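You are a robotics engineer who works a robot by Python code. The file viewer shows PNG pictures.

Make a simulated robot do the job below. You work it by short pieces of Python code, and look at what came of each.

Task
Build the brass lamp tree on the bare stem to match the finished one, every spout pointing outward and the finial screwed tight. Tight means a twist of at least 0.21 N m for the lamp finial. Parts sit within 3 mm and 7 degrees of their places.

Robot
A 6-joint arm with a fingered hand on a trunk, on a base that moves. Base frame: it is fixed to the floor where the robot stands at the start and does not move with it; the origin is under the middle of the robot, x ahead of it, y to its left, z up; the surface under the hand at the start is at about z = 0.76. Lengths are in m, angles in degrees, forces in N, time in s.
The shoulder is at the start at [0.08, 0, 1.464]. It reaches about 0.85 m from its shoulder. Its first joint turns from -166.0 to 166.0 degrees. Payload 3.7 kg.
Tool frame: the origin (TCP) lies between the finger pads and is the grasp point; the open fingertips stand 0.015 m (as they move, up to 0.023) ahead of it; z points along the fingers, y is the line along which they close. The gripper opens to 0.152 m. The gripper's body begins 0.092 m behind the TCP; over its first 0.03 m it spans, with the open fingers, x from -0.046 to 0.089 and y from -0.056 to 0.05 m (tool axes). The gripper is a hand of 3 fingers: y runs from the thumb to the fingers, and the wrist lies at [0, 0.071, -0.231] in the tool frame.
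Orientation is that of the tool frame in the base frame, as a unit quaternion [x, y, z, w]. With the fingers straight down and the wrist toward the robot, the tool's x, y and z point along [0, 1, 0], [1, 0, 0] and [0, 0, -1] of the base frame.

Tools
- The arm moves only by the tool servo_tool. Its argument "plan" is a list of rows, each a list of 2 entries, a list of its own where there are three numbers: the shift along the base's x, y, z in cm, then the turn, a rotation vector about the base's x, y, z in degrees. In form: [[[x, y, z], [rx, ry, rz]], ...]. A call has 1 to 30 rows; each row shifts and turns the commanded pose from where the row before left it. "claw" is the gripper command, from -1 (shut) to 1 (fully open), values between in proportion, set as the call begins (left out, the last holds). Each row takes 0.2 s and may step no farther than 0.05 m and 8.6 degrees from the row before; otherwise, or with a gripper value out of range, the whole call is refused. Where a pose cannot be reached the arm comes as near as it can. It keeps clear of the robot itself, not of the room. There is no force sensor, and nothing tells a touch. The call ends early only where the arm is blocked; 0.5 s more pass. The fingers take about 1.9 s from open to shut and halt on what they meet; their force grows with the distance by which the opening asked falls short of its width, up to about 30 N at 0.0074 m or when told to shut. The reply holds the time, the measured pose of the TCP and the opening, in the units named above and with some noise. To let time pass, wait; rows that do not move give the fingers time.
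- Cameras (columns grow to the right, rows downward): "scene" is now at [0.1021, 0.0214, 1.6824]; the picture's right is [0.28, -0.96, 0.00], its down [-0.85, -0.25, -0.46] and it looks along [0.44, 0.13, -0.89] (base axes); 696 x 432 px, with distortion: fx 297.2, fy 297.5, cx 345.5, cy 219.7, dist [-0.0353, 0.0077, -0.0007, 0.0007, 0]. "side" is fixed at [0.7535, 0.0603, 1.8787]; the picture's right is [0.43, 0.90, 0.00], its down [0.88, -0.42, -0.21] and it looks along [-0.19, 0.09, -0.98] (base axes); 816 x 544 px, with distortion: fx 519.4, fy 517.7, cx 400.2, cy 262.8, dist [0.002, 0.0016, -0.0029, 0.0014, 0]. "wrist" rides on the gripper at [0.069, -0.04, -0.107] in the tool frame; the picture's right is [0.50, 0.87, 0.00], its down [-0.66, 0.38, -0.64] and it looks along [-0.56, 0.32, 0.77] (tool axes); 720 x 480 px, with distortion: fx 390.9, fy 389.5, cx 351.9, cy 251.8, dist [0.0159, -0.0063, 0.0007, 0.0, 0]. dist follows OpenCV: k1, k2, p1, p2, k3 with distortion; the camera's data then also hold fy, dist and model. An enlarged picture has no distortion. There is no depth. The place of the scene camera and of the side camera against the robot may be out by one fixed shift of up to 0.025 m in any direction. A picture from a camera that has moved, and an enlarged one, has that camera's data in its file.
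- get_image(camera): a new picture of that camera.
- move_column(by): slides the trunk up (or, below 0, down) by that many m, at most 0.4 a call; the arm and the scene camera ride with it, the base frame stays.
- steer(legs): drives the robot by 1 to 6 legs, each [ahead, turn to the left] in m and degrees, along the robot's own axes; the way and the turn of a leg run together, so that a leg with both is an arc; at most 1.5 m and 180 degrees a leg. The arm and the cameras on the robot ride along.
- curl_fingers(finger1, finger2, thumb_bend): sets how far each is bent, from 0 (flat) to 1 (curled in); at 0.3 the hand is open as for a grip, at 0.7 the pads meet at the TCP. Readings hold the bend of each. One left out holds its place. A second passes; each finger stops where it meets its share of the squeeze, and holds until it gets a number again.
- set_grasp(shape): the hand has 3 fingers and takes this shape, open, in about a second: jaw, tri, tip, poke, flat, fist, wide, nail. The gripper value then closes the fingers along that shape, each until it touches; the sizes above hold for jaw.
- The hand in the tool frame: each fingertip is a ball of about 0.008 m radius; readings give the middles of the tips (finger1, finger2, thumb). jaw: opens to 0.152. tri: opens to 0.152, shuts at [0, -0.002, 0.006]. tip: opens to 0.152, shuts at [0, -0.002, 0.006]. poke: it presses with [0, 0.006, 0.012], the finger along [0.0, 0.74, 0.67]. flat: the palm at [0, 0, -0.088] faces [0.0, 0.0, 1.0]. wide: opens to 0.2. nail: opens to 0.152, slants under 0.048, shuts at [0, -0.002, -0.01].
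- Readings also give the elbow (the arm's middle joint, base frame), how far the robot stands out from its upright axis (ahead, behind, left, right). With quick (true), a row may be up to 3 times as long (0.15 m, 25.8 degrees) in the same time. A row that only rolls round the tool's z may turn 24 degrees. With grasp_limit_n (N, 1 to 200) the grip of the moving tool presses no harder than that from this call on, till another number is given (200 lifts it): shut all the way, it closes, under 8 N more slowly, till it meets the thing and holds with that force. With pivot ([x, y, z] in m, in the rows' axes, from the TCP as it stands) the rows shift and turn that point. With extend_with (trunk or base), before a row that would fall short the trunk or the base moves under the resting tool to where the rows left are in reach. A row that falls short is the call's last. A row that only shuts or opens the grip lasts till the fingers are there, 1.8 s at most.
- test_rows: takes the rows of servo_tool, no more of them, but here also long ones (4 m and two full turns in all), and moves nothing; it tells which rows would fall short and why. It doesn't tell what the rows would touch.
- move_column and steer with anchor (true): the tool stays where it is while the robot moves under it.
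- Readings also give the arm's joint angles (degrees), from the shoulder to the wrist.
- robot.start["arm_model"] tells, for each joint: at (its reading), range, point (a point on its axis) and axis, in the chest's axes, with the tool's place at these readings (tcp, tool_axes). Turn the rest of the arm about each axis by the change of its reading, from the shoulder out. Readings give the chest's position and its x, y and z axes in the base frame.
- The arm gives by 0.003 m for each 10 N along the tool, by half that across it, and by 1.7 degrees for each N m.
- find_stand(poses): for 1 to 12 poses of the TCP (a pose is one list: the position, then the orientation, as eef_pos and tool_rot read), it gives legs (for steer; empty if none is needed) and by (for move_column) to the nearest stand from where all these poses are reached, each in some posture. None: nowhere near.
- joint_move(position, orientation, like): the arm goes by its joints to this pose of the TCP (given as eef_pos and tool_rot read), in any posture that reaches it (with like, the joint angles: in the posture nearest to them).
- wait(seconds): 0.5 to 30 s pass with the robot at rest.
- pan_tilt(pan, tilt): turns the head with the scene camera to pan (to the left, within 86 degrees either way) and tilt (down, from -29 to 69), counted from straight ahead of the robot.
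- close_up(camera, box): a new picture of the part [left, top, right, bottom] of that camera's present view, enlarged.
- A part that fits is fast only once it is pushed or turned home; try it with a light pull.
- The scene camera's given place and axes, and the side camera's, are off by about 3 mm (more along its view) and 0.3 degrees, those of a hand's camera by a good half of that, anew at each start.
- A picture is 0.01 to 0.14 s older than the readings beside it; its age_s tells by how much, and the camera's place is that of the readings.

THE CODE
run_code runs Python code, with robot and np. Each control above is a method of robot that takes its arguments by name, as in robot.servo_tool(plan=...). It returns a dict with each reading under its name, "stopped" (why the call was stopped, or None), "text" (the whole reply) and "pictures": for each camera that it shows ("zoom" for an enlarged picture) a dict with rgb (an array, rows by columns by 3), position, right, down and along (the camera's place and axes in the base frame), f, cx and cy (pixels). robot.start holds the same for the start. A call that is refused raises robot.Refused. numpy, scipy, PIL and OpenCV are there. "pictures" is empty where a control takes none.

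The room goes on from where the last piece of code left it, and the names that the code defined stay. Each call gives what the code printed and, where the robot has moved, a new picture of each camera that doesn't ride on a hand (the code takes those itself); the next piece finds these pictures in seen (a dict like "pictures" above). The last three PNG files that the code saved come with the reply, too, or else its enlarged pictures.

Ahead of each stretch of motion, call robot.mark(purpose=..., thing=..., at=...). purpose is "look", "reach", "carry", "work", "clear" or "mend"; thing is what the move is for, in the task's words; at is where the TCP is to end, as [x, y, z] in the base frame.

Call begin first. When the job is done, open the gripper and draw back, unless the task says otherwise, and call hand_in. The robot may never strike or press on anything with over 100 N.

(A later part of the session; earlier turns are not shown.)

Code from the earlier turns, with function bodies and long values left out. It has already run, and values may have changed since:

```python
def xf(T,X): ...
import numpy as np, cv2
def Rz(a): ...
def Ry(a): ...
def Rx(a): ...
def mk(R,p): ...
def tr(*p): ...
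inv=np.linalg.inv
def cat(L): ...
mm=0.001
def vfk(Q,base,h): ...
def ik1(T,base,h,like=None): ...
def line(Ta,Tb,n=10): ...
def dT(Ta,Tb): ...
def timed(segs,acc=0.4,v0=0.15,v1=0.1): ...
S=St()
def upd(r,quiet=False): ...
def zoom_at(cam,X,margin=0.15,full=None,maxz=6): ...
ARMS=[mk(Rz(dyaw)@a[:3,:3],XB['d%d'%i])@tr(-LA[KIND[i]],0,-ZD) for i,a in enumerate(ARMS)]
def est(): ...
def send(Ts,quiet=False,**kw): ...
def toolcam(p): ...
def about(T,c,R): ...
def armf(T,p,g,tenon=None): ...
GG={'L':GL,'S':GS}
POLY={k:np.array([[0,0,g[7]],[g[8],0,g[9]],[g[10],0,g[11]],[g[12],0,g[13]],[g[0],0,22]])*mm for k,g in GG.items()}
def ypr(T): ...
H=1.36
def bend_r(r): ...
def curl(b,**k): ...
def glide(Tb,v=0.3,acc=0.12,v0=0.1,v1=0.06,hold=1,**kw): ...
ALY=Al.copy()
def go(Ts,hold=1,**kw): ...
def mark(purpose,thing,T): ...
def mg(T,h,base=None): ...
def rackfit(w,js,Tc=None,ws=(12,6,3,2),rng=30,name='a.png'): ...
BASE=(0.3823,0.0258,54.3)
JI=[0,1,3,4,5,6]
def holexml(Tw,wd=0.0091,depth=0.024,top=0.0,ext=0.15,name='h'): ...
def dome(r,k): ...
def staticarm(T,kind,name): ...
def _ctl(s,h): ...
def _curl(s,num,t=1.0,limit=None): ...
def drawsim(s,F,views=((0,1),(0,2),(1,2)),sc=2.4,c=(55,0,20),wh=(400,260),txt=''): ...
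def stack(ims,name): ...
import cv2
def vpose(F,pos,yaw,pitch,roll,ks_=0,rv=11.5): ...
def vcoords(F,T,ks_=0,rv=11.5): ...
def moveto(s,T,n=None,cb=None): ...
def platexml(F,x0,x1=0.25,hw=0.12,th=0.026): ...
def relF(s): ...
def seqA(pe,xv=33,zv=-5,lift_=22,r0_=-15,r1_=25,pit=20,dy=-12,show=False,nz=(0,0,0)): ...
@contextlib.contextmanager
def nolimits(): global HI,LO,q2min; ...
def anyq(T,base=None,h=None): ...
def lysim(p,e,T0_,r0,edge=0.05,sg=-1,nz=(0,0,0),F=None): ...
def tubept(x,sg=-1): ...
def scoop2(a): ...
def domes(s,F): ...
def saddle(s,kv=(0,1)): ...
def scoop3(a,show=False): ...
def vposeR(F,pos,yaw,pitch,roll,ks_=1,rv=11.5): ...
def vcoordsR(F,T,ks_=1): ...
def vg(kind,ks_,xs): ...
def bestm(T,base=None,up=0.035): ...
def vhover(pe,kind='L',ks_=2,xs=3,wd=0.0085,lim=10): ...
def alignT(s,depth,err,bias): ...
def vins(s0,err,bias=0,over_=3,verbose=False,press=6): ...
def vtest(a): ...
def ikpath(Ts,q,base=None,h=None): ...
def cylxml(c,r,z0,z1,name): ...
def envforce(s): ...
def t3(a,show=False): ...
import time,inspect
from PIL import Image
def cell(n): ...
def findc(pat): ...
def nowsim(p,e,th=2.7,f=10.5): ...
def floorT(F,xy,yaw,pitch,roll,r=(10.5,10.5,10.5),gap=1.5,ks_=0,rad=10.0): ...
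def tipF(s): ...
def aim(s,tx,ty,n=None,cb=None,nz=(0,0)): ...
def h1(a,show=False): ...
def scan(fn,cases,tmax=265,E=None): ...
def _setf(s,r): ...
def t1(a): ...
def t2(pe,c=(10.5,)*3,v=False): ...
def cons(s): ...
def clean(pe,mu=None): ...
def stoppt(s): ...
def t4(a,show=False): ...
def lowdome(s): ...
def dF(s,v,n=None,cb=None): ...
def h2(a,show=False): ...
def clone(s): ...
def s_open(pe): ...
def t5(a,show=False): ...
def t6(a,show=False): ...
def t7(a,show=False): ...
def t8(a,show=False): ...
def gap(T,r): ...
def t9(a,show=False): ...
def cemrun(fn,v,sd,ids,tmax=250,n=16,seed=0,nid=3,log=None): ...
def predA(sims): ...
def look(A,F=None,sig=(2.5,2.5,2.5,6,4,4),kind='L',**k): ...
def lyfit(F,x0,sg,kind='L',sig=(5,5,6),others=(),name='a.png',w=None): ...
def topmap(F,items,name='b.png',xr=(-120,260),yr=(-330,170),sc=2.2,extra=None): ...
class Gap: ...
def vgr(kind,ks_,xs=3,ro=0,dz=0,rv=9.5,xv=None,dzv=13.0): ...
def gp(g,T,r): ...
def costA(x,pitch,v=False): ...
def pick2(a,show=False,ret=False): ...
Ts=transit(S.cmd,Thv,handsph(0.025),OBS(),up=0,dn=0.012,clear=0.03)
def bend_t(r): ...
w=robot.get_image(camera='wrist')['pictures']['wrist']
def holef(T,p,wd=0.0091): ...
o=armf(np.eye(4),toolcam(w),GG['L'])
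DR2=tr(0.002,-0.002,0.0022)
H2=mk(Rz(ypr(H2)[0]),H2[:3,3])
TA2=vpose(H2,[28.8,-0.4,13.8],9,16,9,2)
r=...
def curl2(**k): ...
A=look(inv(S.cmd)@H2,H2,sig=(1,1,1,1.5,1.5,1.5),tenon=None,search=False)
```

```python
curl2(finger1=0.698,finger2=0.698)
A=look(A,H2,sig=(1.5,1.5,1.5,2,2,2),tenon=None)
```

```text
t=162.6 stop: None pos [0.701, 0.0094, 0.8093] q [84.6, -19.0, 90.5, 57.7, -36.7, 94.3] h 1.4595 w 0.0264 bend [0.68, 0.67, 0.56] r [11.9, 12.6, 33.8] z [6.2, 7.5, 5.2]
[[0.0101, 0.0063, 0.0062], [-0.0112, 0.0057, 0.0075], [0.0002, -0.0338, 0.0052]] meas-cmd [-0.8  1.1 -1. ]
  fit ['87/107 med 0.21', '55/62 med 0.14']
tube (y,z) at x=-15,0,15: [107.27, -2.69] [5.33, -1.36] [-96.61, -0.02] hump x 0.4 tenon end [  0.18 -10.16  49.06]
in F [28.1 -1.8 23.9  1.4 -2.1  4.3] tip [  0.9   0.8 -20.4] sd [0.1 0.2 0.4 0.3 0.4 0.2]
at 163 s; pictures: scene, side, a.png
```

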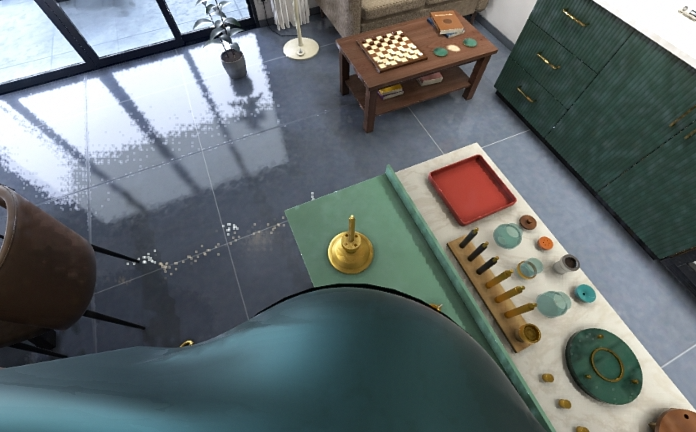

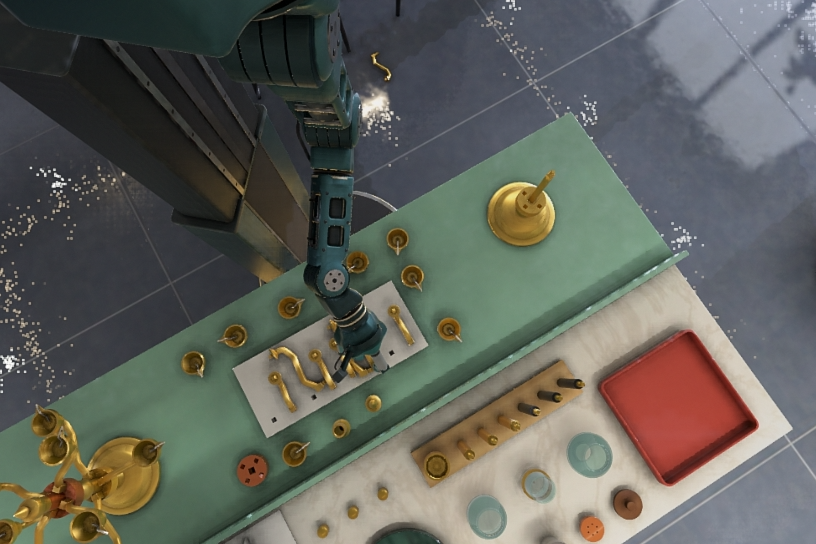

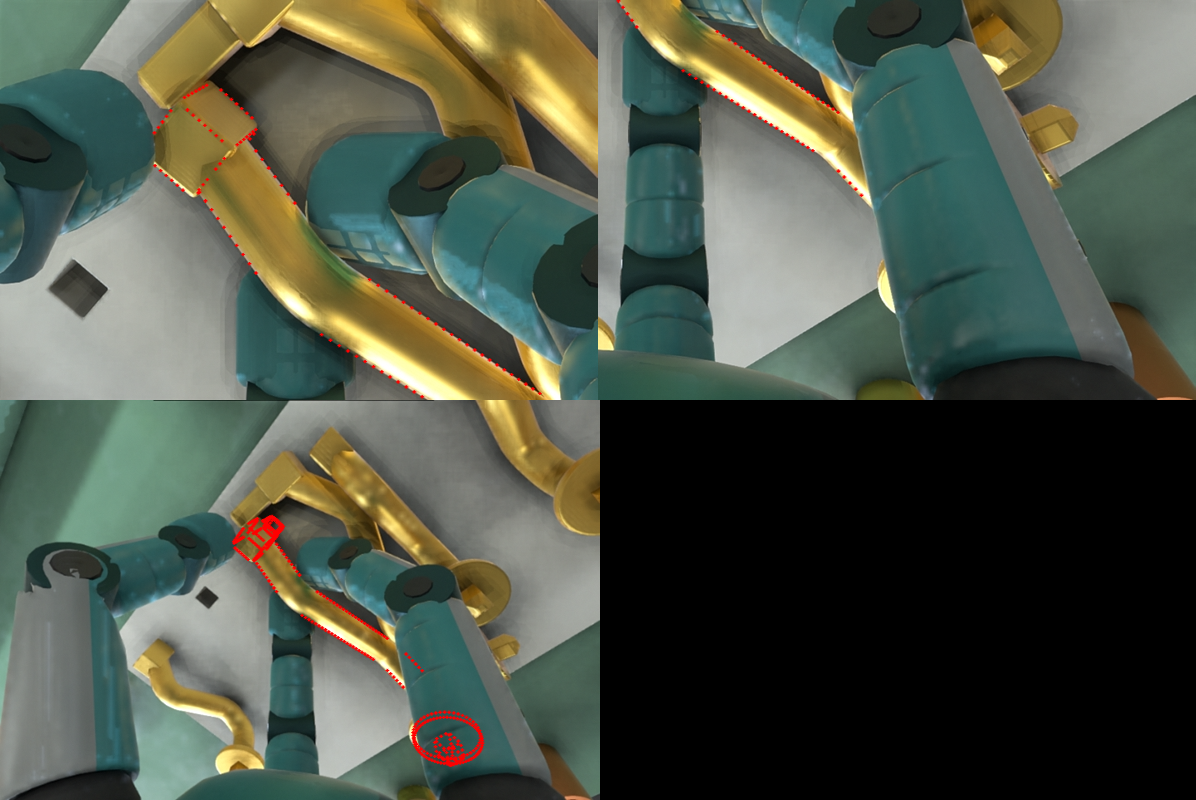

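```python
T2_=vpose(H2,[29,0,12],4,20,3,2)
glide(T2_,v=0.25,v0=0.1,v1=0.08,hold=3);print(S.tips.round(4).tolist())
A=look(inv(S.cmd)@H2,H2,sig=(1.5,1.5,1.5,2,2,2),tenon=None)
```

```text
t=164.3 stop: None pos [0.7015, 0.0069, 0.8082] q [91.1, -18.4, 87.8, 67.7, -39.9, 89.6] h 1.4595 w 0.0257 bend [0.69, 0.67, 0.56] r [10.3, 13.3, 33.8] z [6.4, 7.7, 5.2]
   meas-cmd mm [ 0.3  0.4 -0.6] deg [ 0.02 -0.13  0.04]
[[0.0089, 0.0051, 0.0064], [-0.0107, 0.0079, 0.0077], [0.0002, -0.0338, 0.0052]]
  fit ['87/102 med 0.29', '52/64 med 0.17']
tube (y,z) at x=-15,0,15: [267.47, -19.31] [-11.73, -1.65] [-290.94, 16.02] hump x -0.8 tenon end [-0.26 -7.06 48.41]
in F [29.7 -1.4 23.3  1.  -1.9  1.9] tip [  2.4  -0.4 -21. ] sd [0.1 0.2 0.4 0.3 0.5 0.2]
at 164 s; pictures: scene, side, a.png
```

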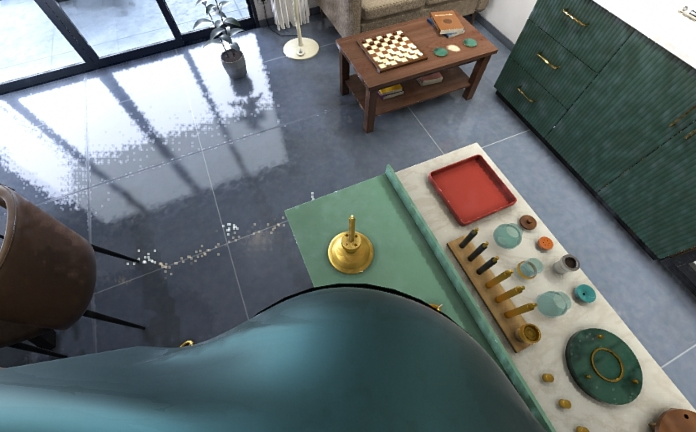

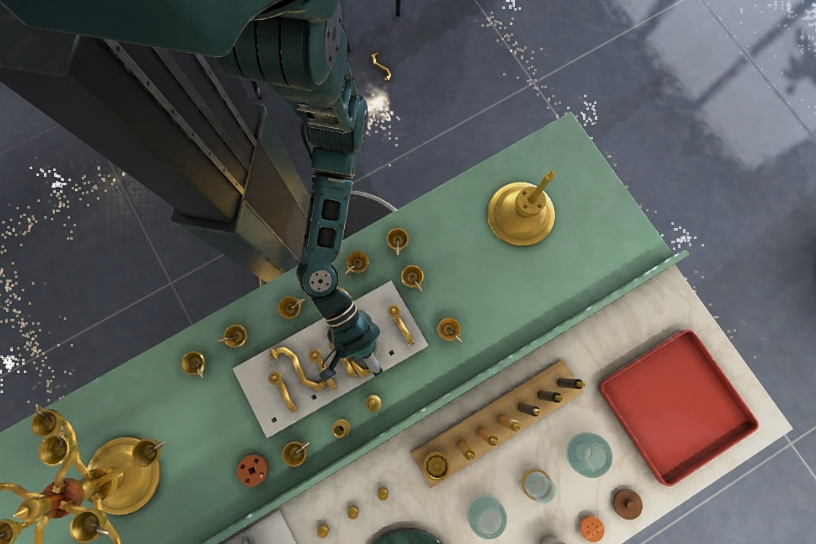

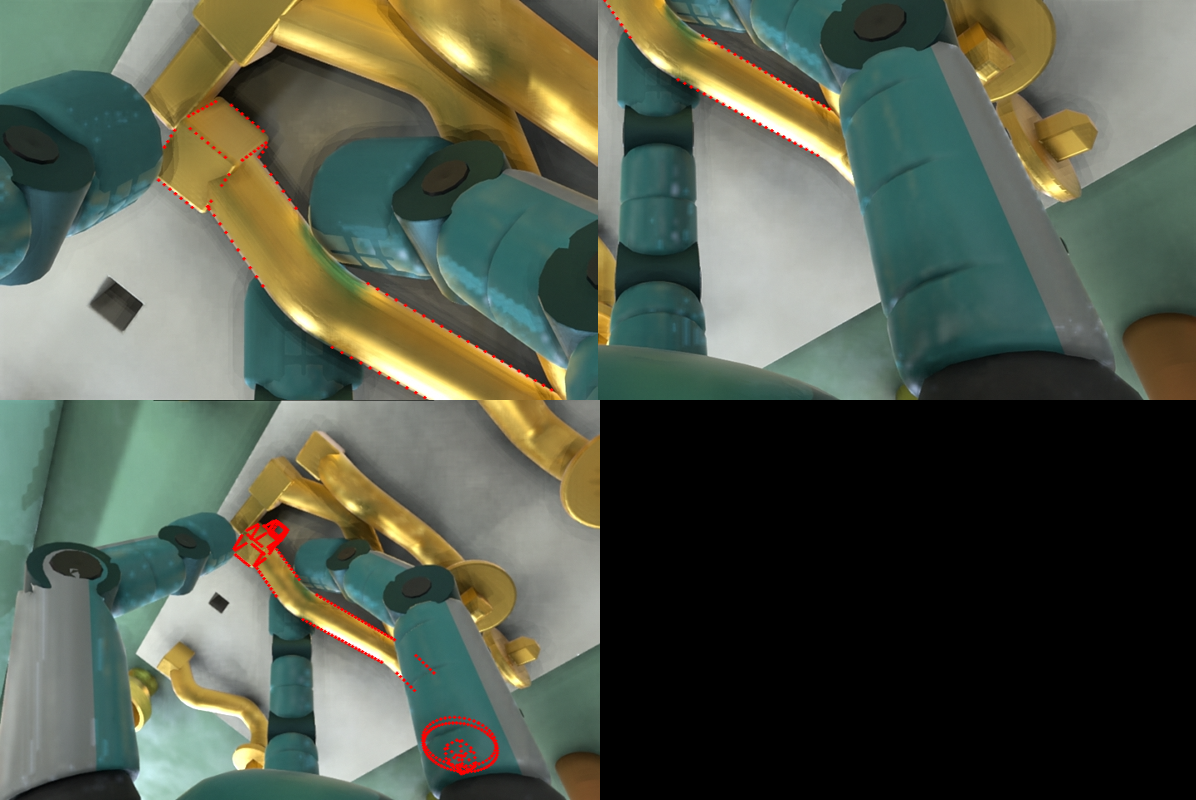

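```python
G2,rs2=vgr('L',2,3,15,rv=10.8,dzv=11.8);A1=H2@mk(Ry(3.0),[0,0,0.0055]);T3_=A1@G2;print(rs2,vcoords(H2,T3_,2),mg(T3_,H))
mark('carry','long arm',tr(0,0,0.04)@H2@G2)
glide(T3_,v=0.3,v0=0.1,v1=0.08,hold=2);print(S.tips.round(4).tolist())
A=look(inv(G2),H2,sig=(1.5,1.5,1.5,2,2,2),tenon=None)
def stopinfo(A,rs,ks_=2):
    Ai=inv(A);kv=[k for k in range(3) if k!=ks_]
    print('stop dome in arm frame',[(r_,(xf(Ai,dome(r_,ks_))[0]*1000).round(1).tolist()) for r_ in rs],'V tips',(xf(Ai,S.tips[kv])*1000).round(1).tolist(),'stop tip',(xf(Ai,S.tips[ks_])[0]*1000).round(1))
stopinfo(A,(26,23,20))
```

```text
21.75 [30.5  3.  16.  -2.4 30.6 14.8] 42
t=166.4 stop: None pos [0.6979, 0.0063, 0.8123] q [83.2, -23.7, 82.8, 112.2, -26.1, 41.3] h 1.4595 w 0.0249 bend [0.7, 0.67, 0.56] r [9.3, 12.4, 33.8] z [6.1, 8.4, 5.2]
   meas-cmd mm [-0.2  1.3 -0.6] deg [-0.01 -0.01 -0.09]
[[0.0077, 0.0052, 0.0061], [-0.0106, 0.0065, 0.0084], [0.0002, -0.0338, 0.0052]]
  fit ['84/102 med 0.18', '66/93 med 0.13']
tube (y,z) at x=-15,0,15: [317.15, -45.57] [-13.69, -1.35] [-344.52, 42.87] hump x -0.7 tenon end [-10.89  -5.48  47.06]
in F [32.3 -0.9 27.8  0.3  4.5  2.4] tip [  0.2   0.7 -13.2] sd [0.1 0.1 0.4 0.2 0.4 0.1]
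stop dome in arm frame [(26, [-3.3, 0.8, 27.1]), (23, [-0.6, 1.0, 25.8]), (20, [2.1, 1.2, 24.4])] V tips [[27.8, 10.4, 15.7], [27.5, -6.9, 9.1]] stop tip [-7.2  0.1 31.4]
at 166 s; pictures: scene, side, a.png
```

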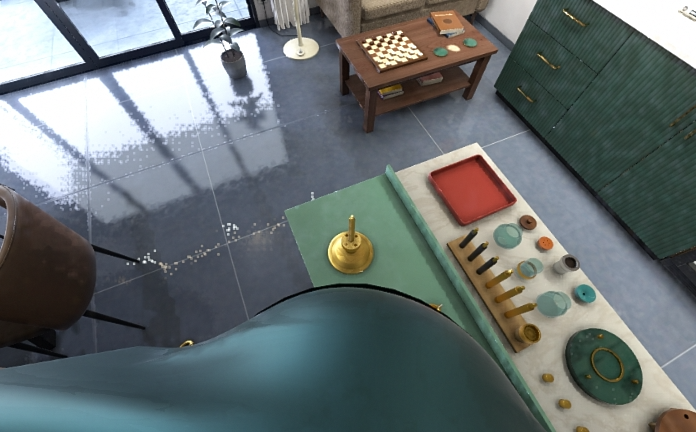

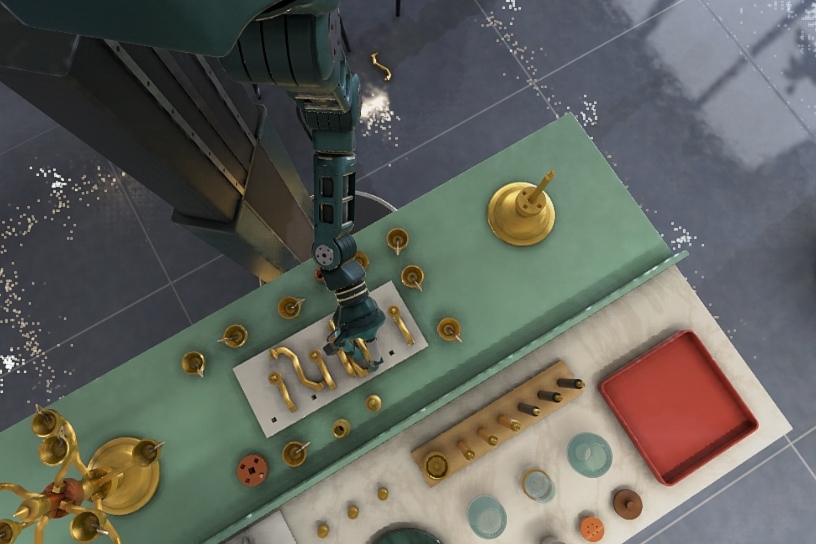

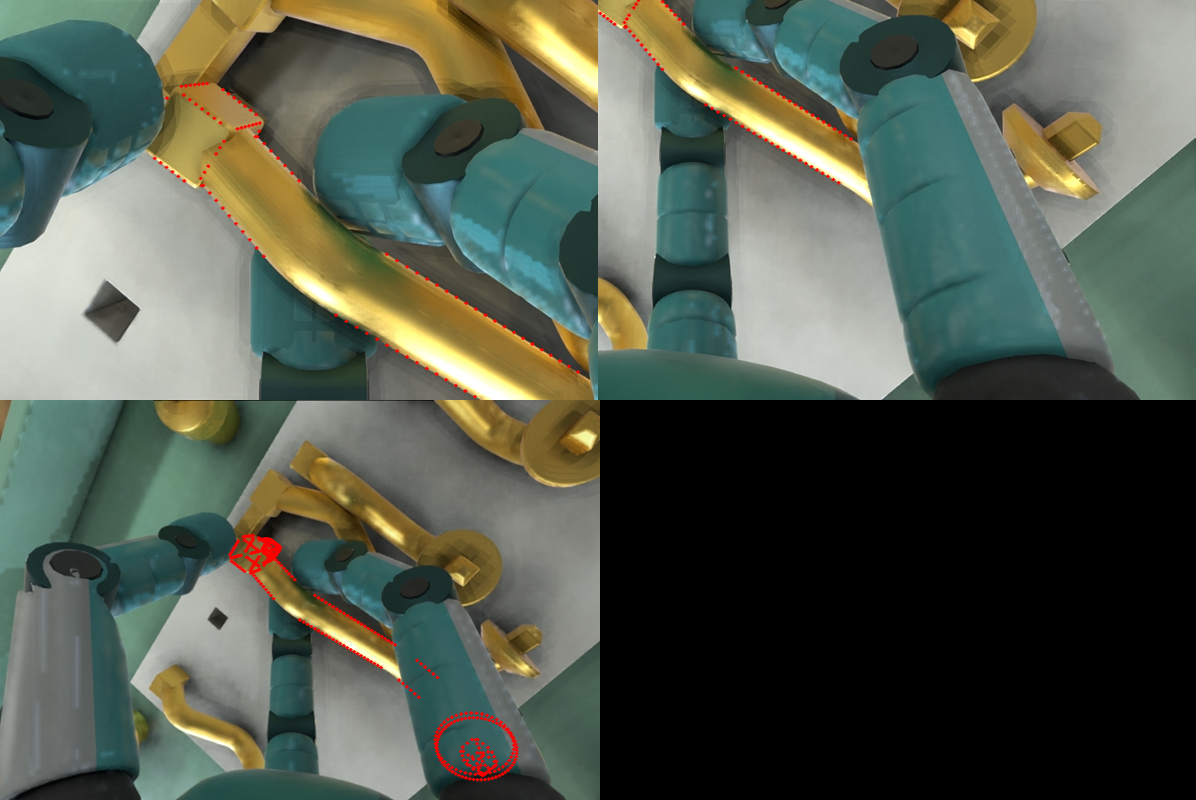

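```python
curl2(thumb_bend=bend_t(20.3))
A=look(A,H2,sig=(1.5,1.5,1.5,2,3,2),tenon=None);stopinfo(A,(20,))
```

```text
t=168.2 stop: None pos [0.6978, 0.0059, 0.8111] q [83.7, -23.7, 82.7, 112.0, -26.8, 41.4] h 1.4595 w 0.0157 bend [0.68, 0.68, 0.64] r [11.6, 11.6, 23.1] z [6.7, 6.8, 8.0]
[[0.0101, 0.0058, 0.0067], [-0.0101, 0.0058, 0.0068], [-0.0001, -0.0231, 0.008]] meas-cmd [-0.3  0.9 -1.8]
  fit ['67/84 med 0.15', '59/74 med 0.09']
tube (y,z) at x=-15,0,15: [157.11, -25.84] [21.67, -5.25] [-113.76, 15.34] hump x 2.1 tenon end [-12.2  -4.7  47. ]
in F [32.9  2.1 27.1 -1.5  4.5 -4.5] tip [  0.8  -0.5 -13.8] sd [0.1 0.1 0.6 0.2 0.7 0.1]
stop dome in arm frame [(20, [1.5, -2.8, 25.0])] V tips [[27.1, 10.7, 17.4], [27.1, -8.3, 10.6]] stop tip [ 0.6 -2.9 24.9]
at 168 s; pictures: scene, side, a.png
```

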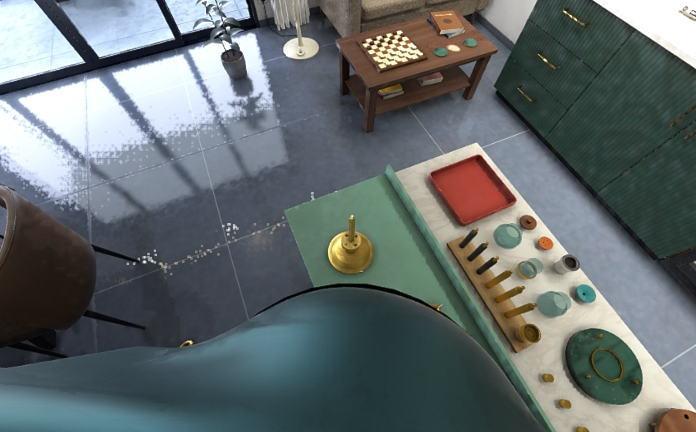

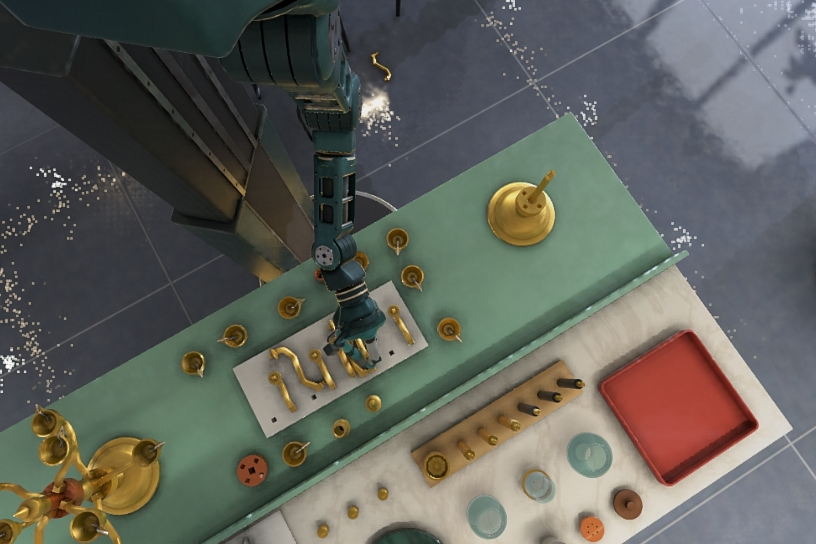

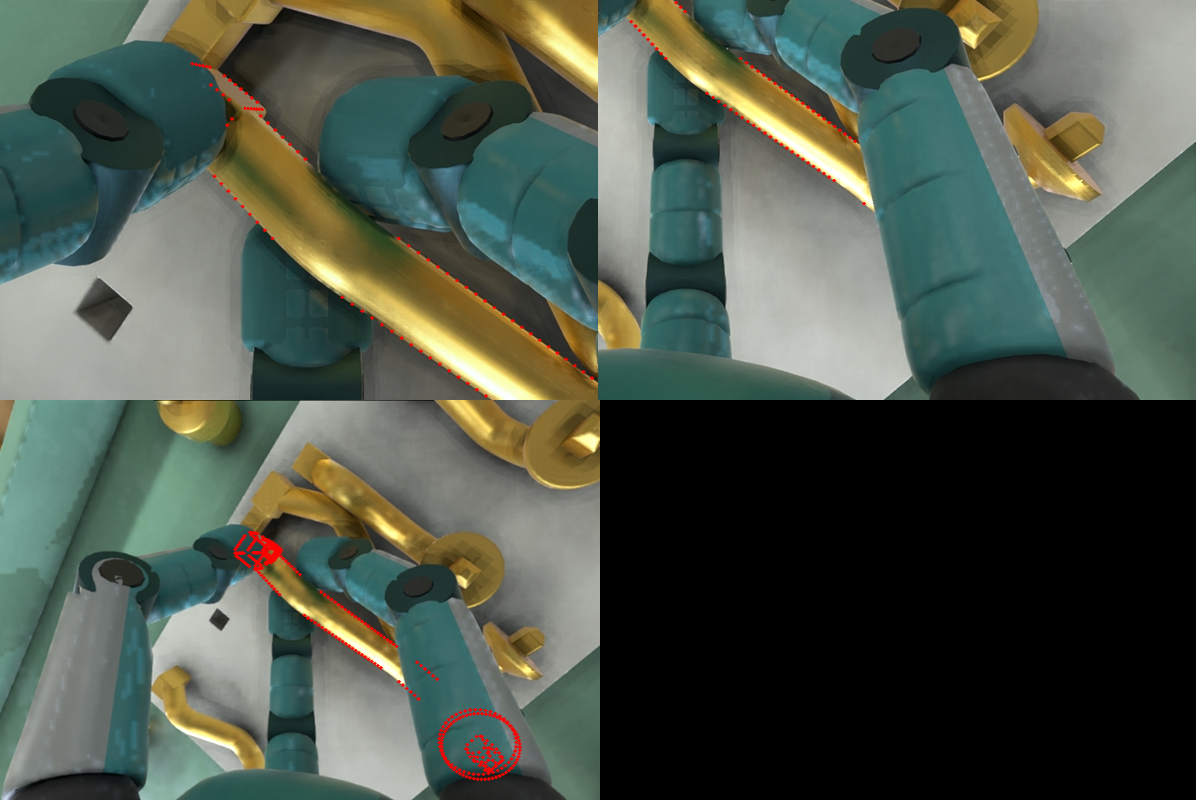

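```python
def dFm(F,v): return tr(*(F[:3,:3]@np.array(v,float)*mm))
Aw=S.cmd@A
send(line(S.cmd,dFm(H2,[0,2.3,0])@S.cmd,2)+[dFm(H2,[0,2.3,0])@S.cmd]);print(S.tips.round(4).tolist())
A=look(inv(S.cmd)@Aw,H2,sig=(1,1,1,1.5,2,1.5),tenon=None);stopinfo(A,(20,))
```

```text
t=168.8 stop: None pos [0.6987, 0.0059, 0.8117] q [84.5, -23.6, 82.6, 110.9, -27.5, 42.2] h 1.4606 w 0.0155 bend [0.68, 0.68, 0.64] r [11.6, 11.6, 23.1] z [6.7, 6.8, 8.0]
   meas-cmd mm [ 0.4  3.2 -1.2] deg [ 0.18 -0.4   0.18]
[[0.0101, 0.0058, 0.0067], [-0.0101, 0.0058, 0.0068], [-0.0001, -0.0231, 0.008]]
  fit ['69/86 med 0.12', '59/75 med 0.10']
tube (y,z) at x=-15,0,15: [144.65, -24.57] [22.02, -5.77] [-100.61, 13.03] hump x 2.4 tenon end [-12.85  -5.35  46.28]
in F [32.8  4.6 27.6 -1.7  4.6 -6. ] tip [  0.6   1.  -13.1] sd [0.2 0.1 0.7 0.2 0.8 0.1]
stop dome in arm frame [(20, [1.6, -3.0, 24.2])] V tips [[27.2, 10.7, 17.1], [27.3, -8.1, 9.8]] stop tip [ 0.7 -3.1 24.2]
at 169 s; pictures: scene, side, a.png
```

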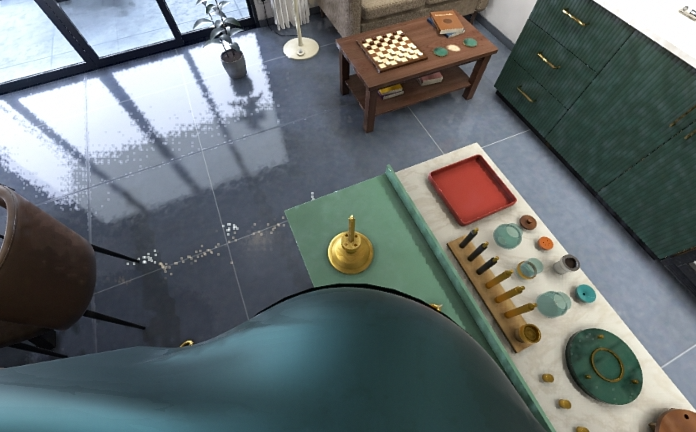

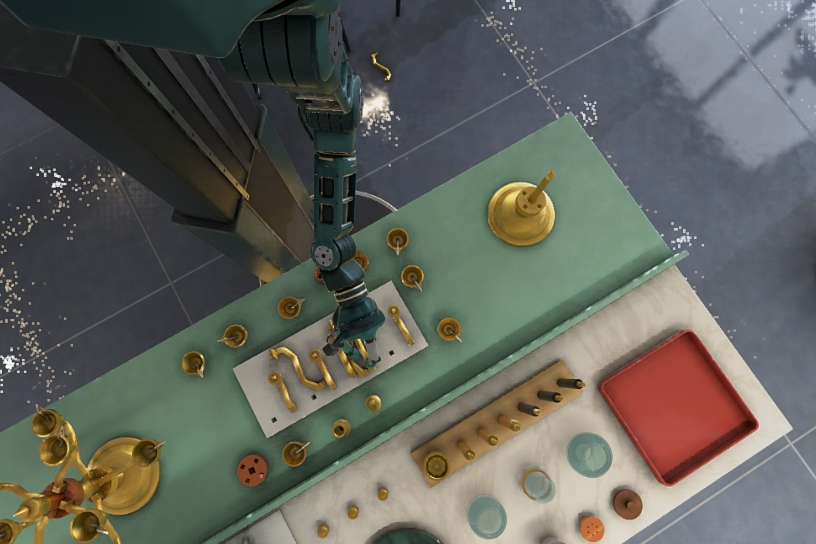

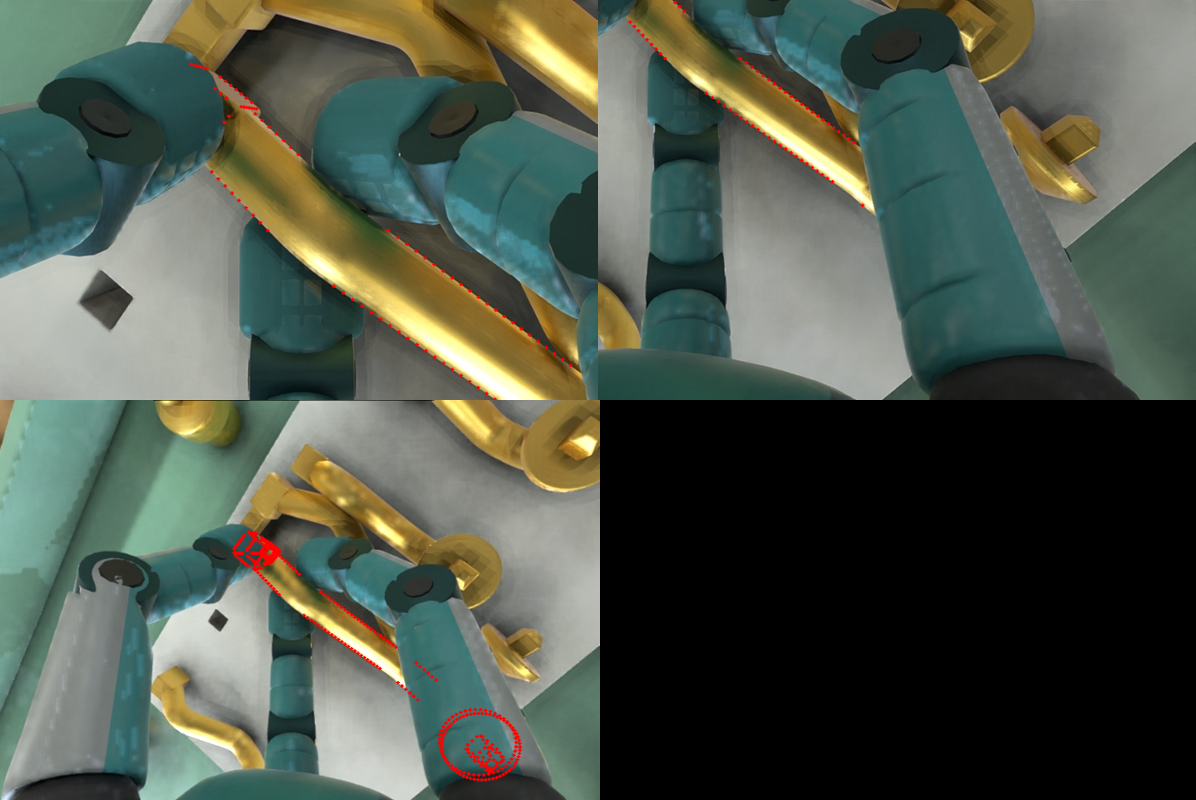

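```python
w_old=S.w;upd(robot.wait(seconds=0.5));print((dT(S.cmd,S.T)[0]*1000).round(1),dT(S.cmd,S.T)[1].round(2),(dT(S.cmd,est())[0]*1000).round(1))
for l in S.log[-5:]: print(l['eef_pos'],l['joint angles'],l['chest position'],(vfk(np.array(l['joint angles'])[JI],BASE,l['chest position'][2])[0][0]*1000).round(1))
w=robot.get_image(camera='wrist')['pictures']['wrist']
def flow(a,b,boxes):
    g=lambda p:cv2.cvtColor(p['rgb'],cv2.COLOR_RGB2GRAY).astype(np.float32)
    return [np.round(cv2.phaseCorrelate(g(a)[y0:y1,x0:x1].copy(),g(b)[y0:y1,x0:x1].copy(),cv2.createHanningWindow((x1-x0,y1-y0),cv2.CV_32F))[0],2).tolist() for x0,y0,x1,y1 in boxes]
print(flow(w_old,w,[(230,230,294,294),(180,300,260,380),(600,0,720,130)]))
zs=zoom_at('side',xf(inv(DR2)@H2,[[-0.03,-0.03,0],[0.13,0.08,0.04]]),margin=0.05);Image.fromarray(zs['rgb']).save('z2.png')
r=robot.close_up(camera='wrist',box=[400,100,670,280]);Image.fromarray(r['pictures']['zoom']['rgb']).save('z1.png')
g2=Gap(holexml(H2,top=-0.0003,ext=0.132).replace('conaffinity="3"','conaffinity="11"')+staticarm(DR2@ARMS[3],'S','n3')+staticarm(DR2@ALY,'L','n7'),H2);print(g2(S.cmd,[11.6,11.6,23],('n3','n7','h')))
```

```text
t=169.3 stop: None pos [0.6987, 0.0059, 0.8117] q [84.5, -23.6, 82.6, 110.8, -27.5, 42.3] h 1.4606 w 0.0154 bend [0.68, 0.68, 0.64] r [11.6, 11.6, 23.1] z [6.7, 6.8, 8.0]
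[ 0.4  3.2 -1.2] [ 0.25 -0.29  0.27] [-0.1  3.  -0.8]
[0.7015, 0.0069, 0.8082] [91.1, -18.4, 0.0, 87.8, 67.7, -39.9, 89.6] [0.3824, 0.0251, 1.4595] [701.1   6.4 807.8]
[0.6979, 0.0063, 0.8123] [83.2, -23.7, 0.0, 82.8, 112.2, -26.1, 41.3] [0.3826, 0.0251, 1.4595] [697.5   5.4 811.9]
[0.6978, 0.0059, 0.8111] [83.7, -23.7, 0.0, 82.7, 112.0, -26.8, 41.4] [0.383, 0.0253, 1.4595] [697.5   5.6 812.2]
[0.6987, 0.0059, 0.8117] [84.5, -23.6, 0.0, 82.6, 110.9, -27.5, 42.2] [0.3823, 0.0265, 1.4606] [697.3   4.6 812.9]
[0.6987, 0.0059, 0.8117] [84.5, -23.6, 0.0, 82.6, 110.8, -27.5, 42.3] [0.3823, 0.0266, 1.4606] [697.2   4.7 812.8]
[[-0.36, 0.55], [-0.41, 0.55], [-1.38, 2.18]]
{'h': 3.7, 'n3': 3.3, 'n7': 1.4}
at 169 s; pictures: scene, side, z2.png, z1.png
```

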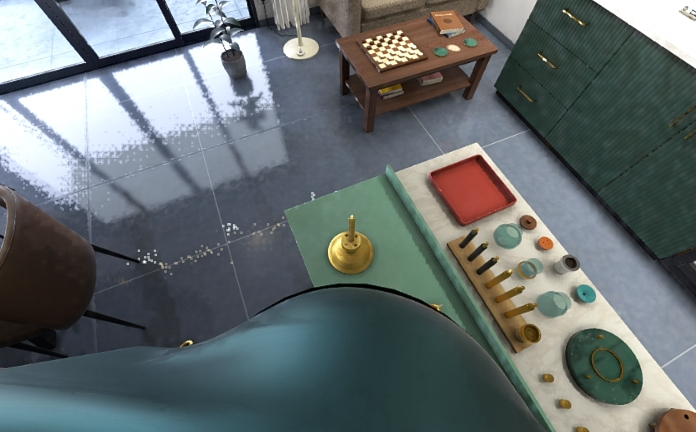

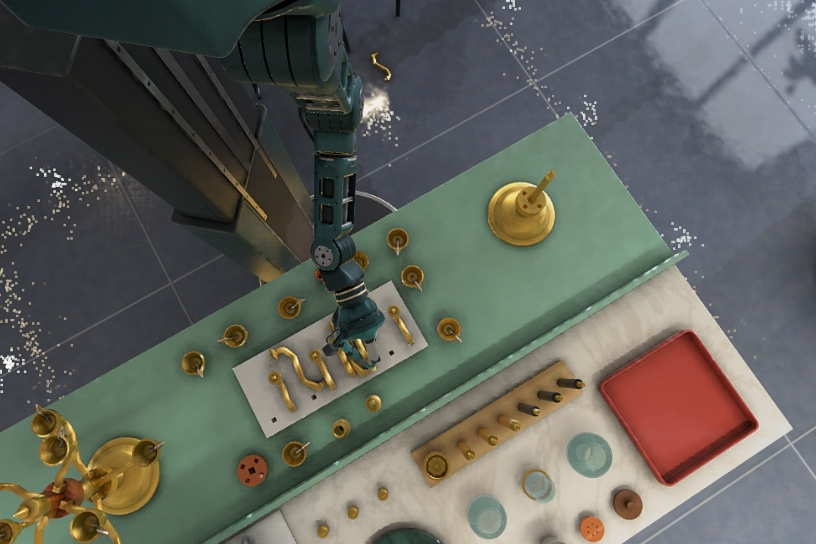

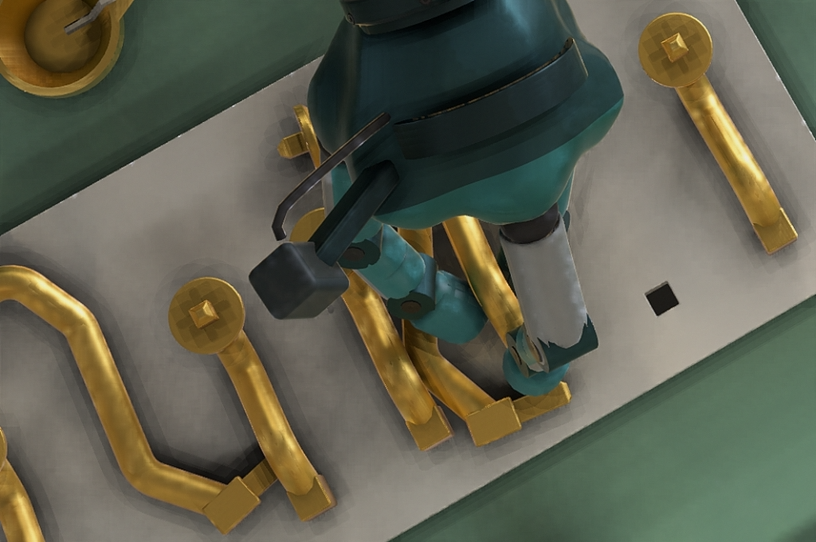

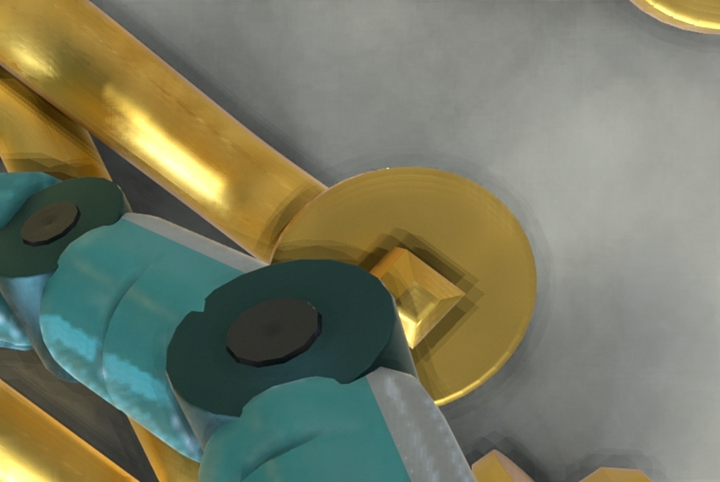

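```python
send(line(S.cmd,dFm(H2,[0,-2.3,0])@S.cmd,1),quiet=True)
curl2(finger1=0.70,finger2=0.70,thumb_bend=bend_t(30))
A=look(inv(S.cmd)@Aw,H2,sig=(1,1,1,1.5,2,1.5),tenon=None);stopinfo(A,(20.3,))
```

```text
t=171.0 stop: None pos [0.6973, 0.006, 0.811] q [83.5, -23.7, 82.6, 112.0, -26.4, 41.4] h 1.4605 w 0.0231 bend [0.69, 0.69, 0.58] r [9.1, 9.5, 33.3] z [6.6, 7.1, 6.7]
[[0.0077, 0.0049, 0.0066], [-0.0079, 0.0053, 0.0071], [-0.0012, -0.0333, 0.0067]] meas-cmd [-0.8  1.  -1.9]
  fit ['76/100 med 0.19', '59/83 med 0.10']
tube (y,z) at x=-15,0,15: [195.33, -26.08] [17.54, -5.92] [-160.25, 14.23] hump x 1.4 tenon end [-11.17  -8.06  45.62]
in F [31.9  0.9 29.3 -0.4  6.2 -1.6] tip [ -1.3  -0.1 -10.8] sd [0.1 0.1 0.4 0.3 0.5 0.1]
stop dome in arm frame [(20.3, [2.4, -0.9, 22.4])] V tips [[27.9, 9.3, 14.6], [28.0, -5.5, 9.5]] stop tip [-7.  -3.5 27. ]
at 171 s; pictures: scene, side, a.png
```

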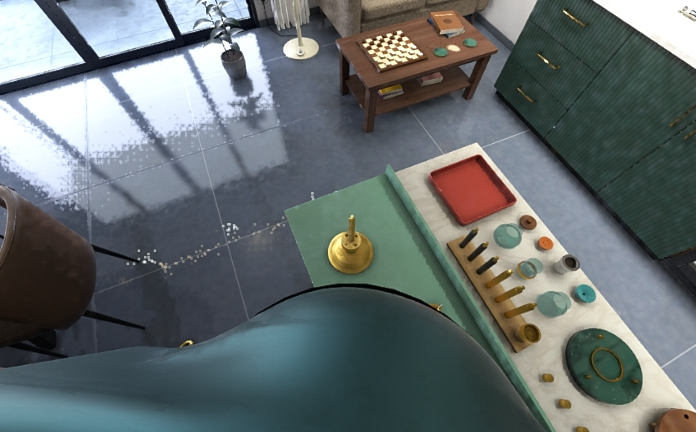

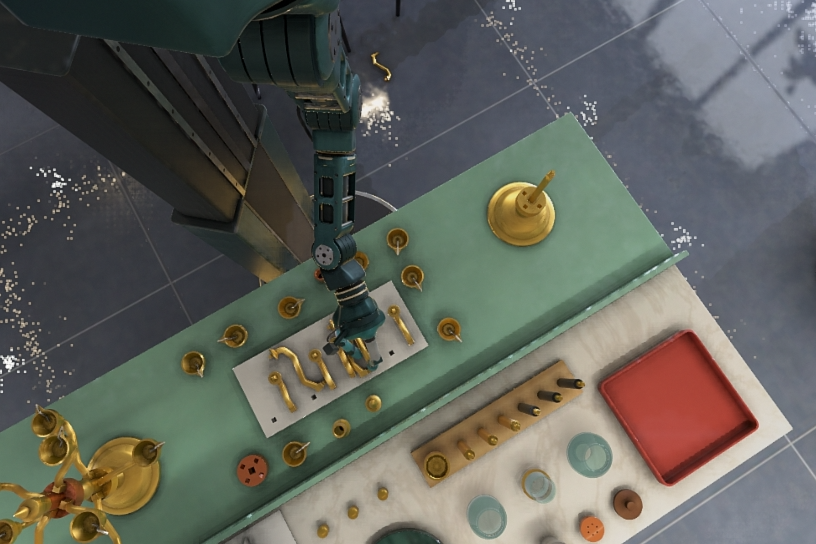

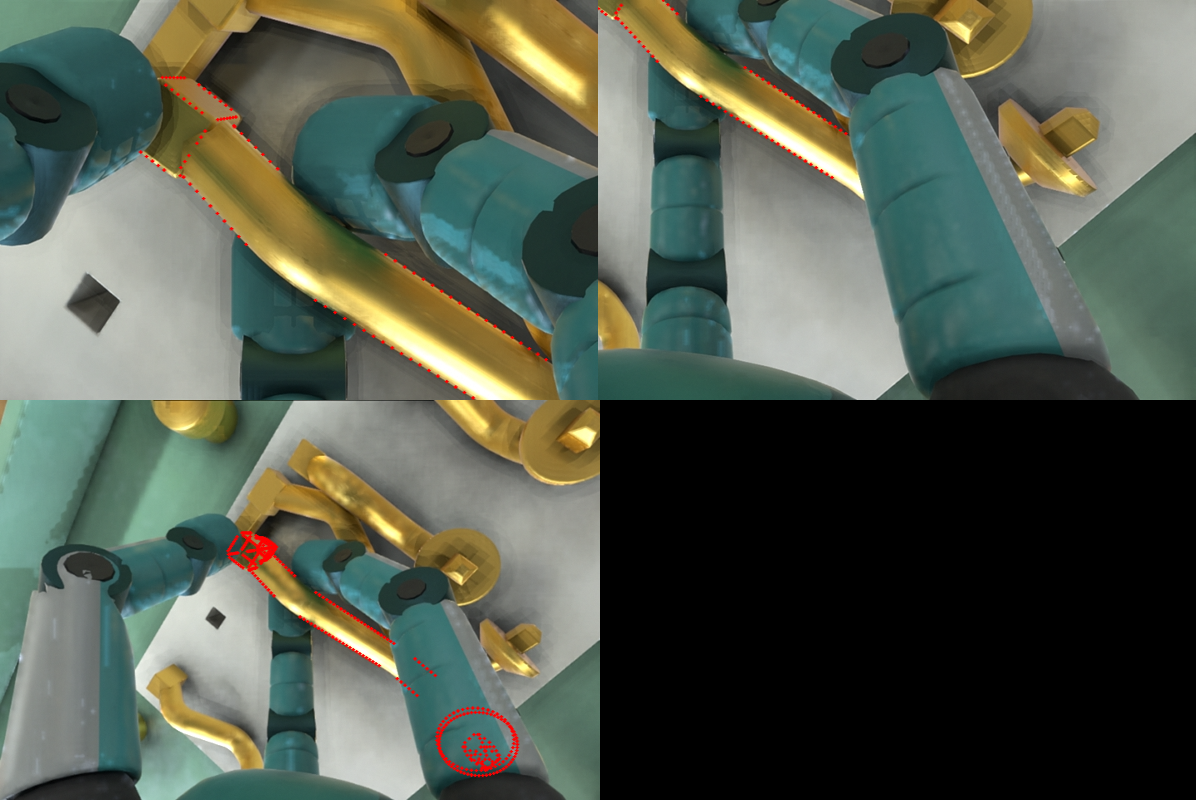

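```python
Aw=S.cmd@A;hp=xf(Aw,POLY['L'][1])[0];R_=H2[:3,:3]
for dp in(5,8,10):
  for dyw,dro in((-2,0),(-2,4)):
    T=about(about(about(S.cmd,hp,R_@Ry(dp)@R_.T),hp,R_@Rz(dyw)@R_.T),hp,R_@Rx(dro)@R_.T);Ai=inv(Aw)@T
    print(dp,dyw,dro,vcoords(H2,T,2),g2(T,[9.3,9.3,22],('n3','n7','h')),[(xf(Ai,dome(r_,2))[0]*1000).round(1).tolist() for r_ in(23,20.5)],(xf(Ai,[0,-0.021,0.0065])[0]*1000).round(1),mg(T,H),ik1(T,BASE,H,S.q).round(0))
```

```text
5 -2 0 [29.4  3.1 16.1 -5.7 35.8 14.5] {'h': 5.1, 'n3': 4.5, 'n7': 3.8} [[-0.0, -0.3, 26.0], [2.2, -0.1, 24.8]] [ 4.3 -0.2 24.8] 34 [ 83. -24.  78. 129. -30.  26.]
5 -2 4 [29.4  4.  16.3 -5.8 36.2 18.5] {'h': 4.6, 'n3': 6.1, 'n7': 4.5} [[-0.0, -0.7, 26.0], [2.2, -0.4, 24.8]] [ 4.3 -0.5 24.8] 22 [ 78. -24.  77. 142. -28.  12.]
8 -2 0 [28.7  3.2 16.3 -6.5 38.9 14.3] {'h': 5.3, 'n3': 3.4, 'n7': 3.6} [[0.1, -0.3, 27.5], [2.3, -0.1, 26.2]] [ 4.4 -0.3 26.1] 31 [ 86. -23.  75. 132. -36.  22.]
8 -2 4 [28.7  4.1 16.5 -6.6 39.4 18.3] {'h': 4.8, 'n3': 5.0, 'n7': 4.4} [[0.1, -0.8, 27.5], [2.3, -0.5, 26.2]] [ 4.4 -0.6 26.1] 21 [ 81. -23.  74. 143. -34.  10.]
10 -2 0 [28.3  3.2 16.4 -7.  41.  14.2] {'h': 5.5, 'n3': 2.6, 'n7': 3.4} [[0.3, -0.4, 28.5], [2.4, -0.1, 27.1]] [ 4.5 -0.3 26.9] 30 [ 87. -23.  73. 134. -40.  20.]
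10 -2 4 [28.3  4.1 16.6 -7.1 41.5 18.1] {'h': 5.0, 'n3': 4.2, 'n7': 4.3} [[0.3, -0.9, 28.5], [2.4, -0.6, 27.1]] [ 4.5 -0.7 26.9] 21 [ 82. -23.  72. 143. -38.   9.]
at 171 s; pictures: none, as the robot has not moved
```

```python
T=about(about(S.cmd,hp,R_@Ry(8)@R_.T),hp,R_@Rz(-1.5)@R_.T)
glide(T,v=0.3,v0=0.12,v1=0.1,hold=1)
curl2(finger1=0.70,finger2=0.70,thumb_bend=bend_t(21.3))
A=look(inv(S.cmd)@Aw,H2,sig=(1,1,1,1.5,2,1.5),tenon=None);stopinfo(A,(21.3,))
```

```text
t=172.3 stop: None pos [0.6964, 0.0056, 0.814] q [87.6, -23.2, 75.2, 129.1, -37.3, 24.1] h 1.4610 w 0.0222 bend [0.7, 0.69, 0.58] r [7.9, 9.5, 33.3] z [5.7, 7.1, 6.7]
   meas-cmd mm [-2.1  0.6  0.6] deg [0.08 0.14 0.11]
t=173.2 stop: None pos [0.6983, 0.0055, 0.8136] q [87.6, -23.1, 75.2, 129.1, -37.3, 24.1] h 1.4610 w 0.0137 bend [0.69, 0.69, 0.63] r [10.1, 9.9, 22.4] z [5.9, 6.6, 6.2]
[[0.0086, 0.0053, 0.0059], [-0.0084, 0.0052, 0.0066], [-0.0002, -0.0224, 0.0062]] meas-cmd [-0.2  0.5  0.2]
  fit ['65/73 med 0.23', '75/82 med 0.13']
tube (y,z) at x=-15,0,15: [556.87, -136.17] [33.2, -12.6] [-490.46, 110.97] hump x 0.9 tenon end [-13.84  -0.82  44.67]
in F [33.1  0.2 29.6 -0.1  6.8 -2.2] tip [ -0.6  -1.4 -10.1] sd [0.2 0.1 0.6 0.2 0.7 0.1]
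stop dome in arm frame [(21.3, [0.4, 0.4, 25.9])] V tips [[26.6, 10.9, 15.1], [25.0, -5.2, 9.6]] stop tip [ 2.1 -0.1 26.3]
at 173 s; pictures: scene, side, a.png
```

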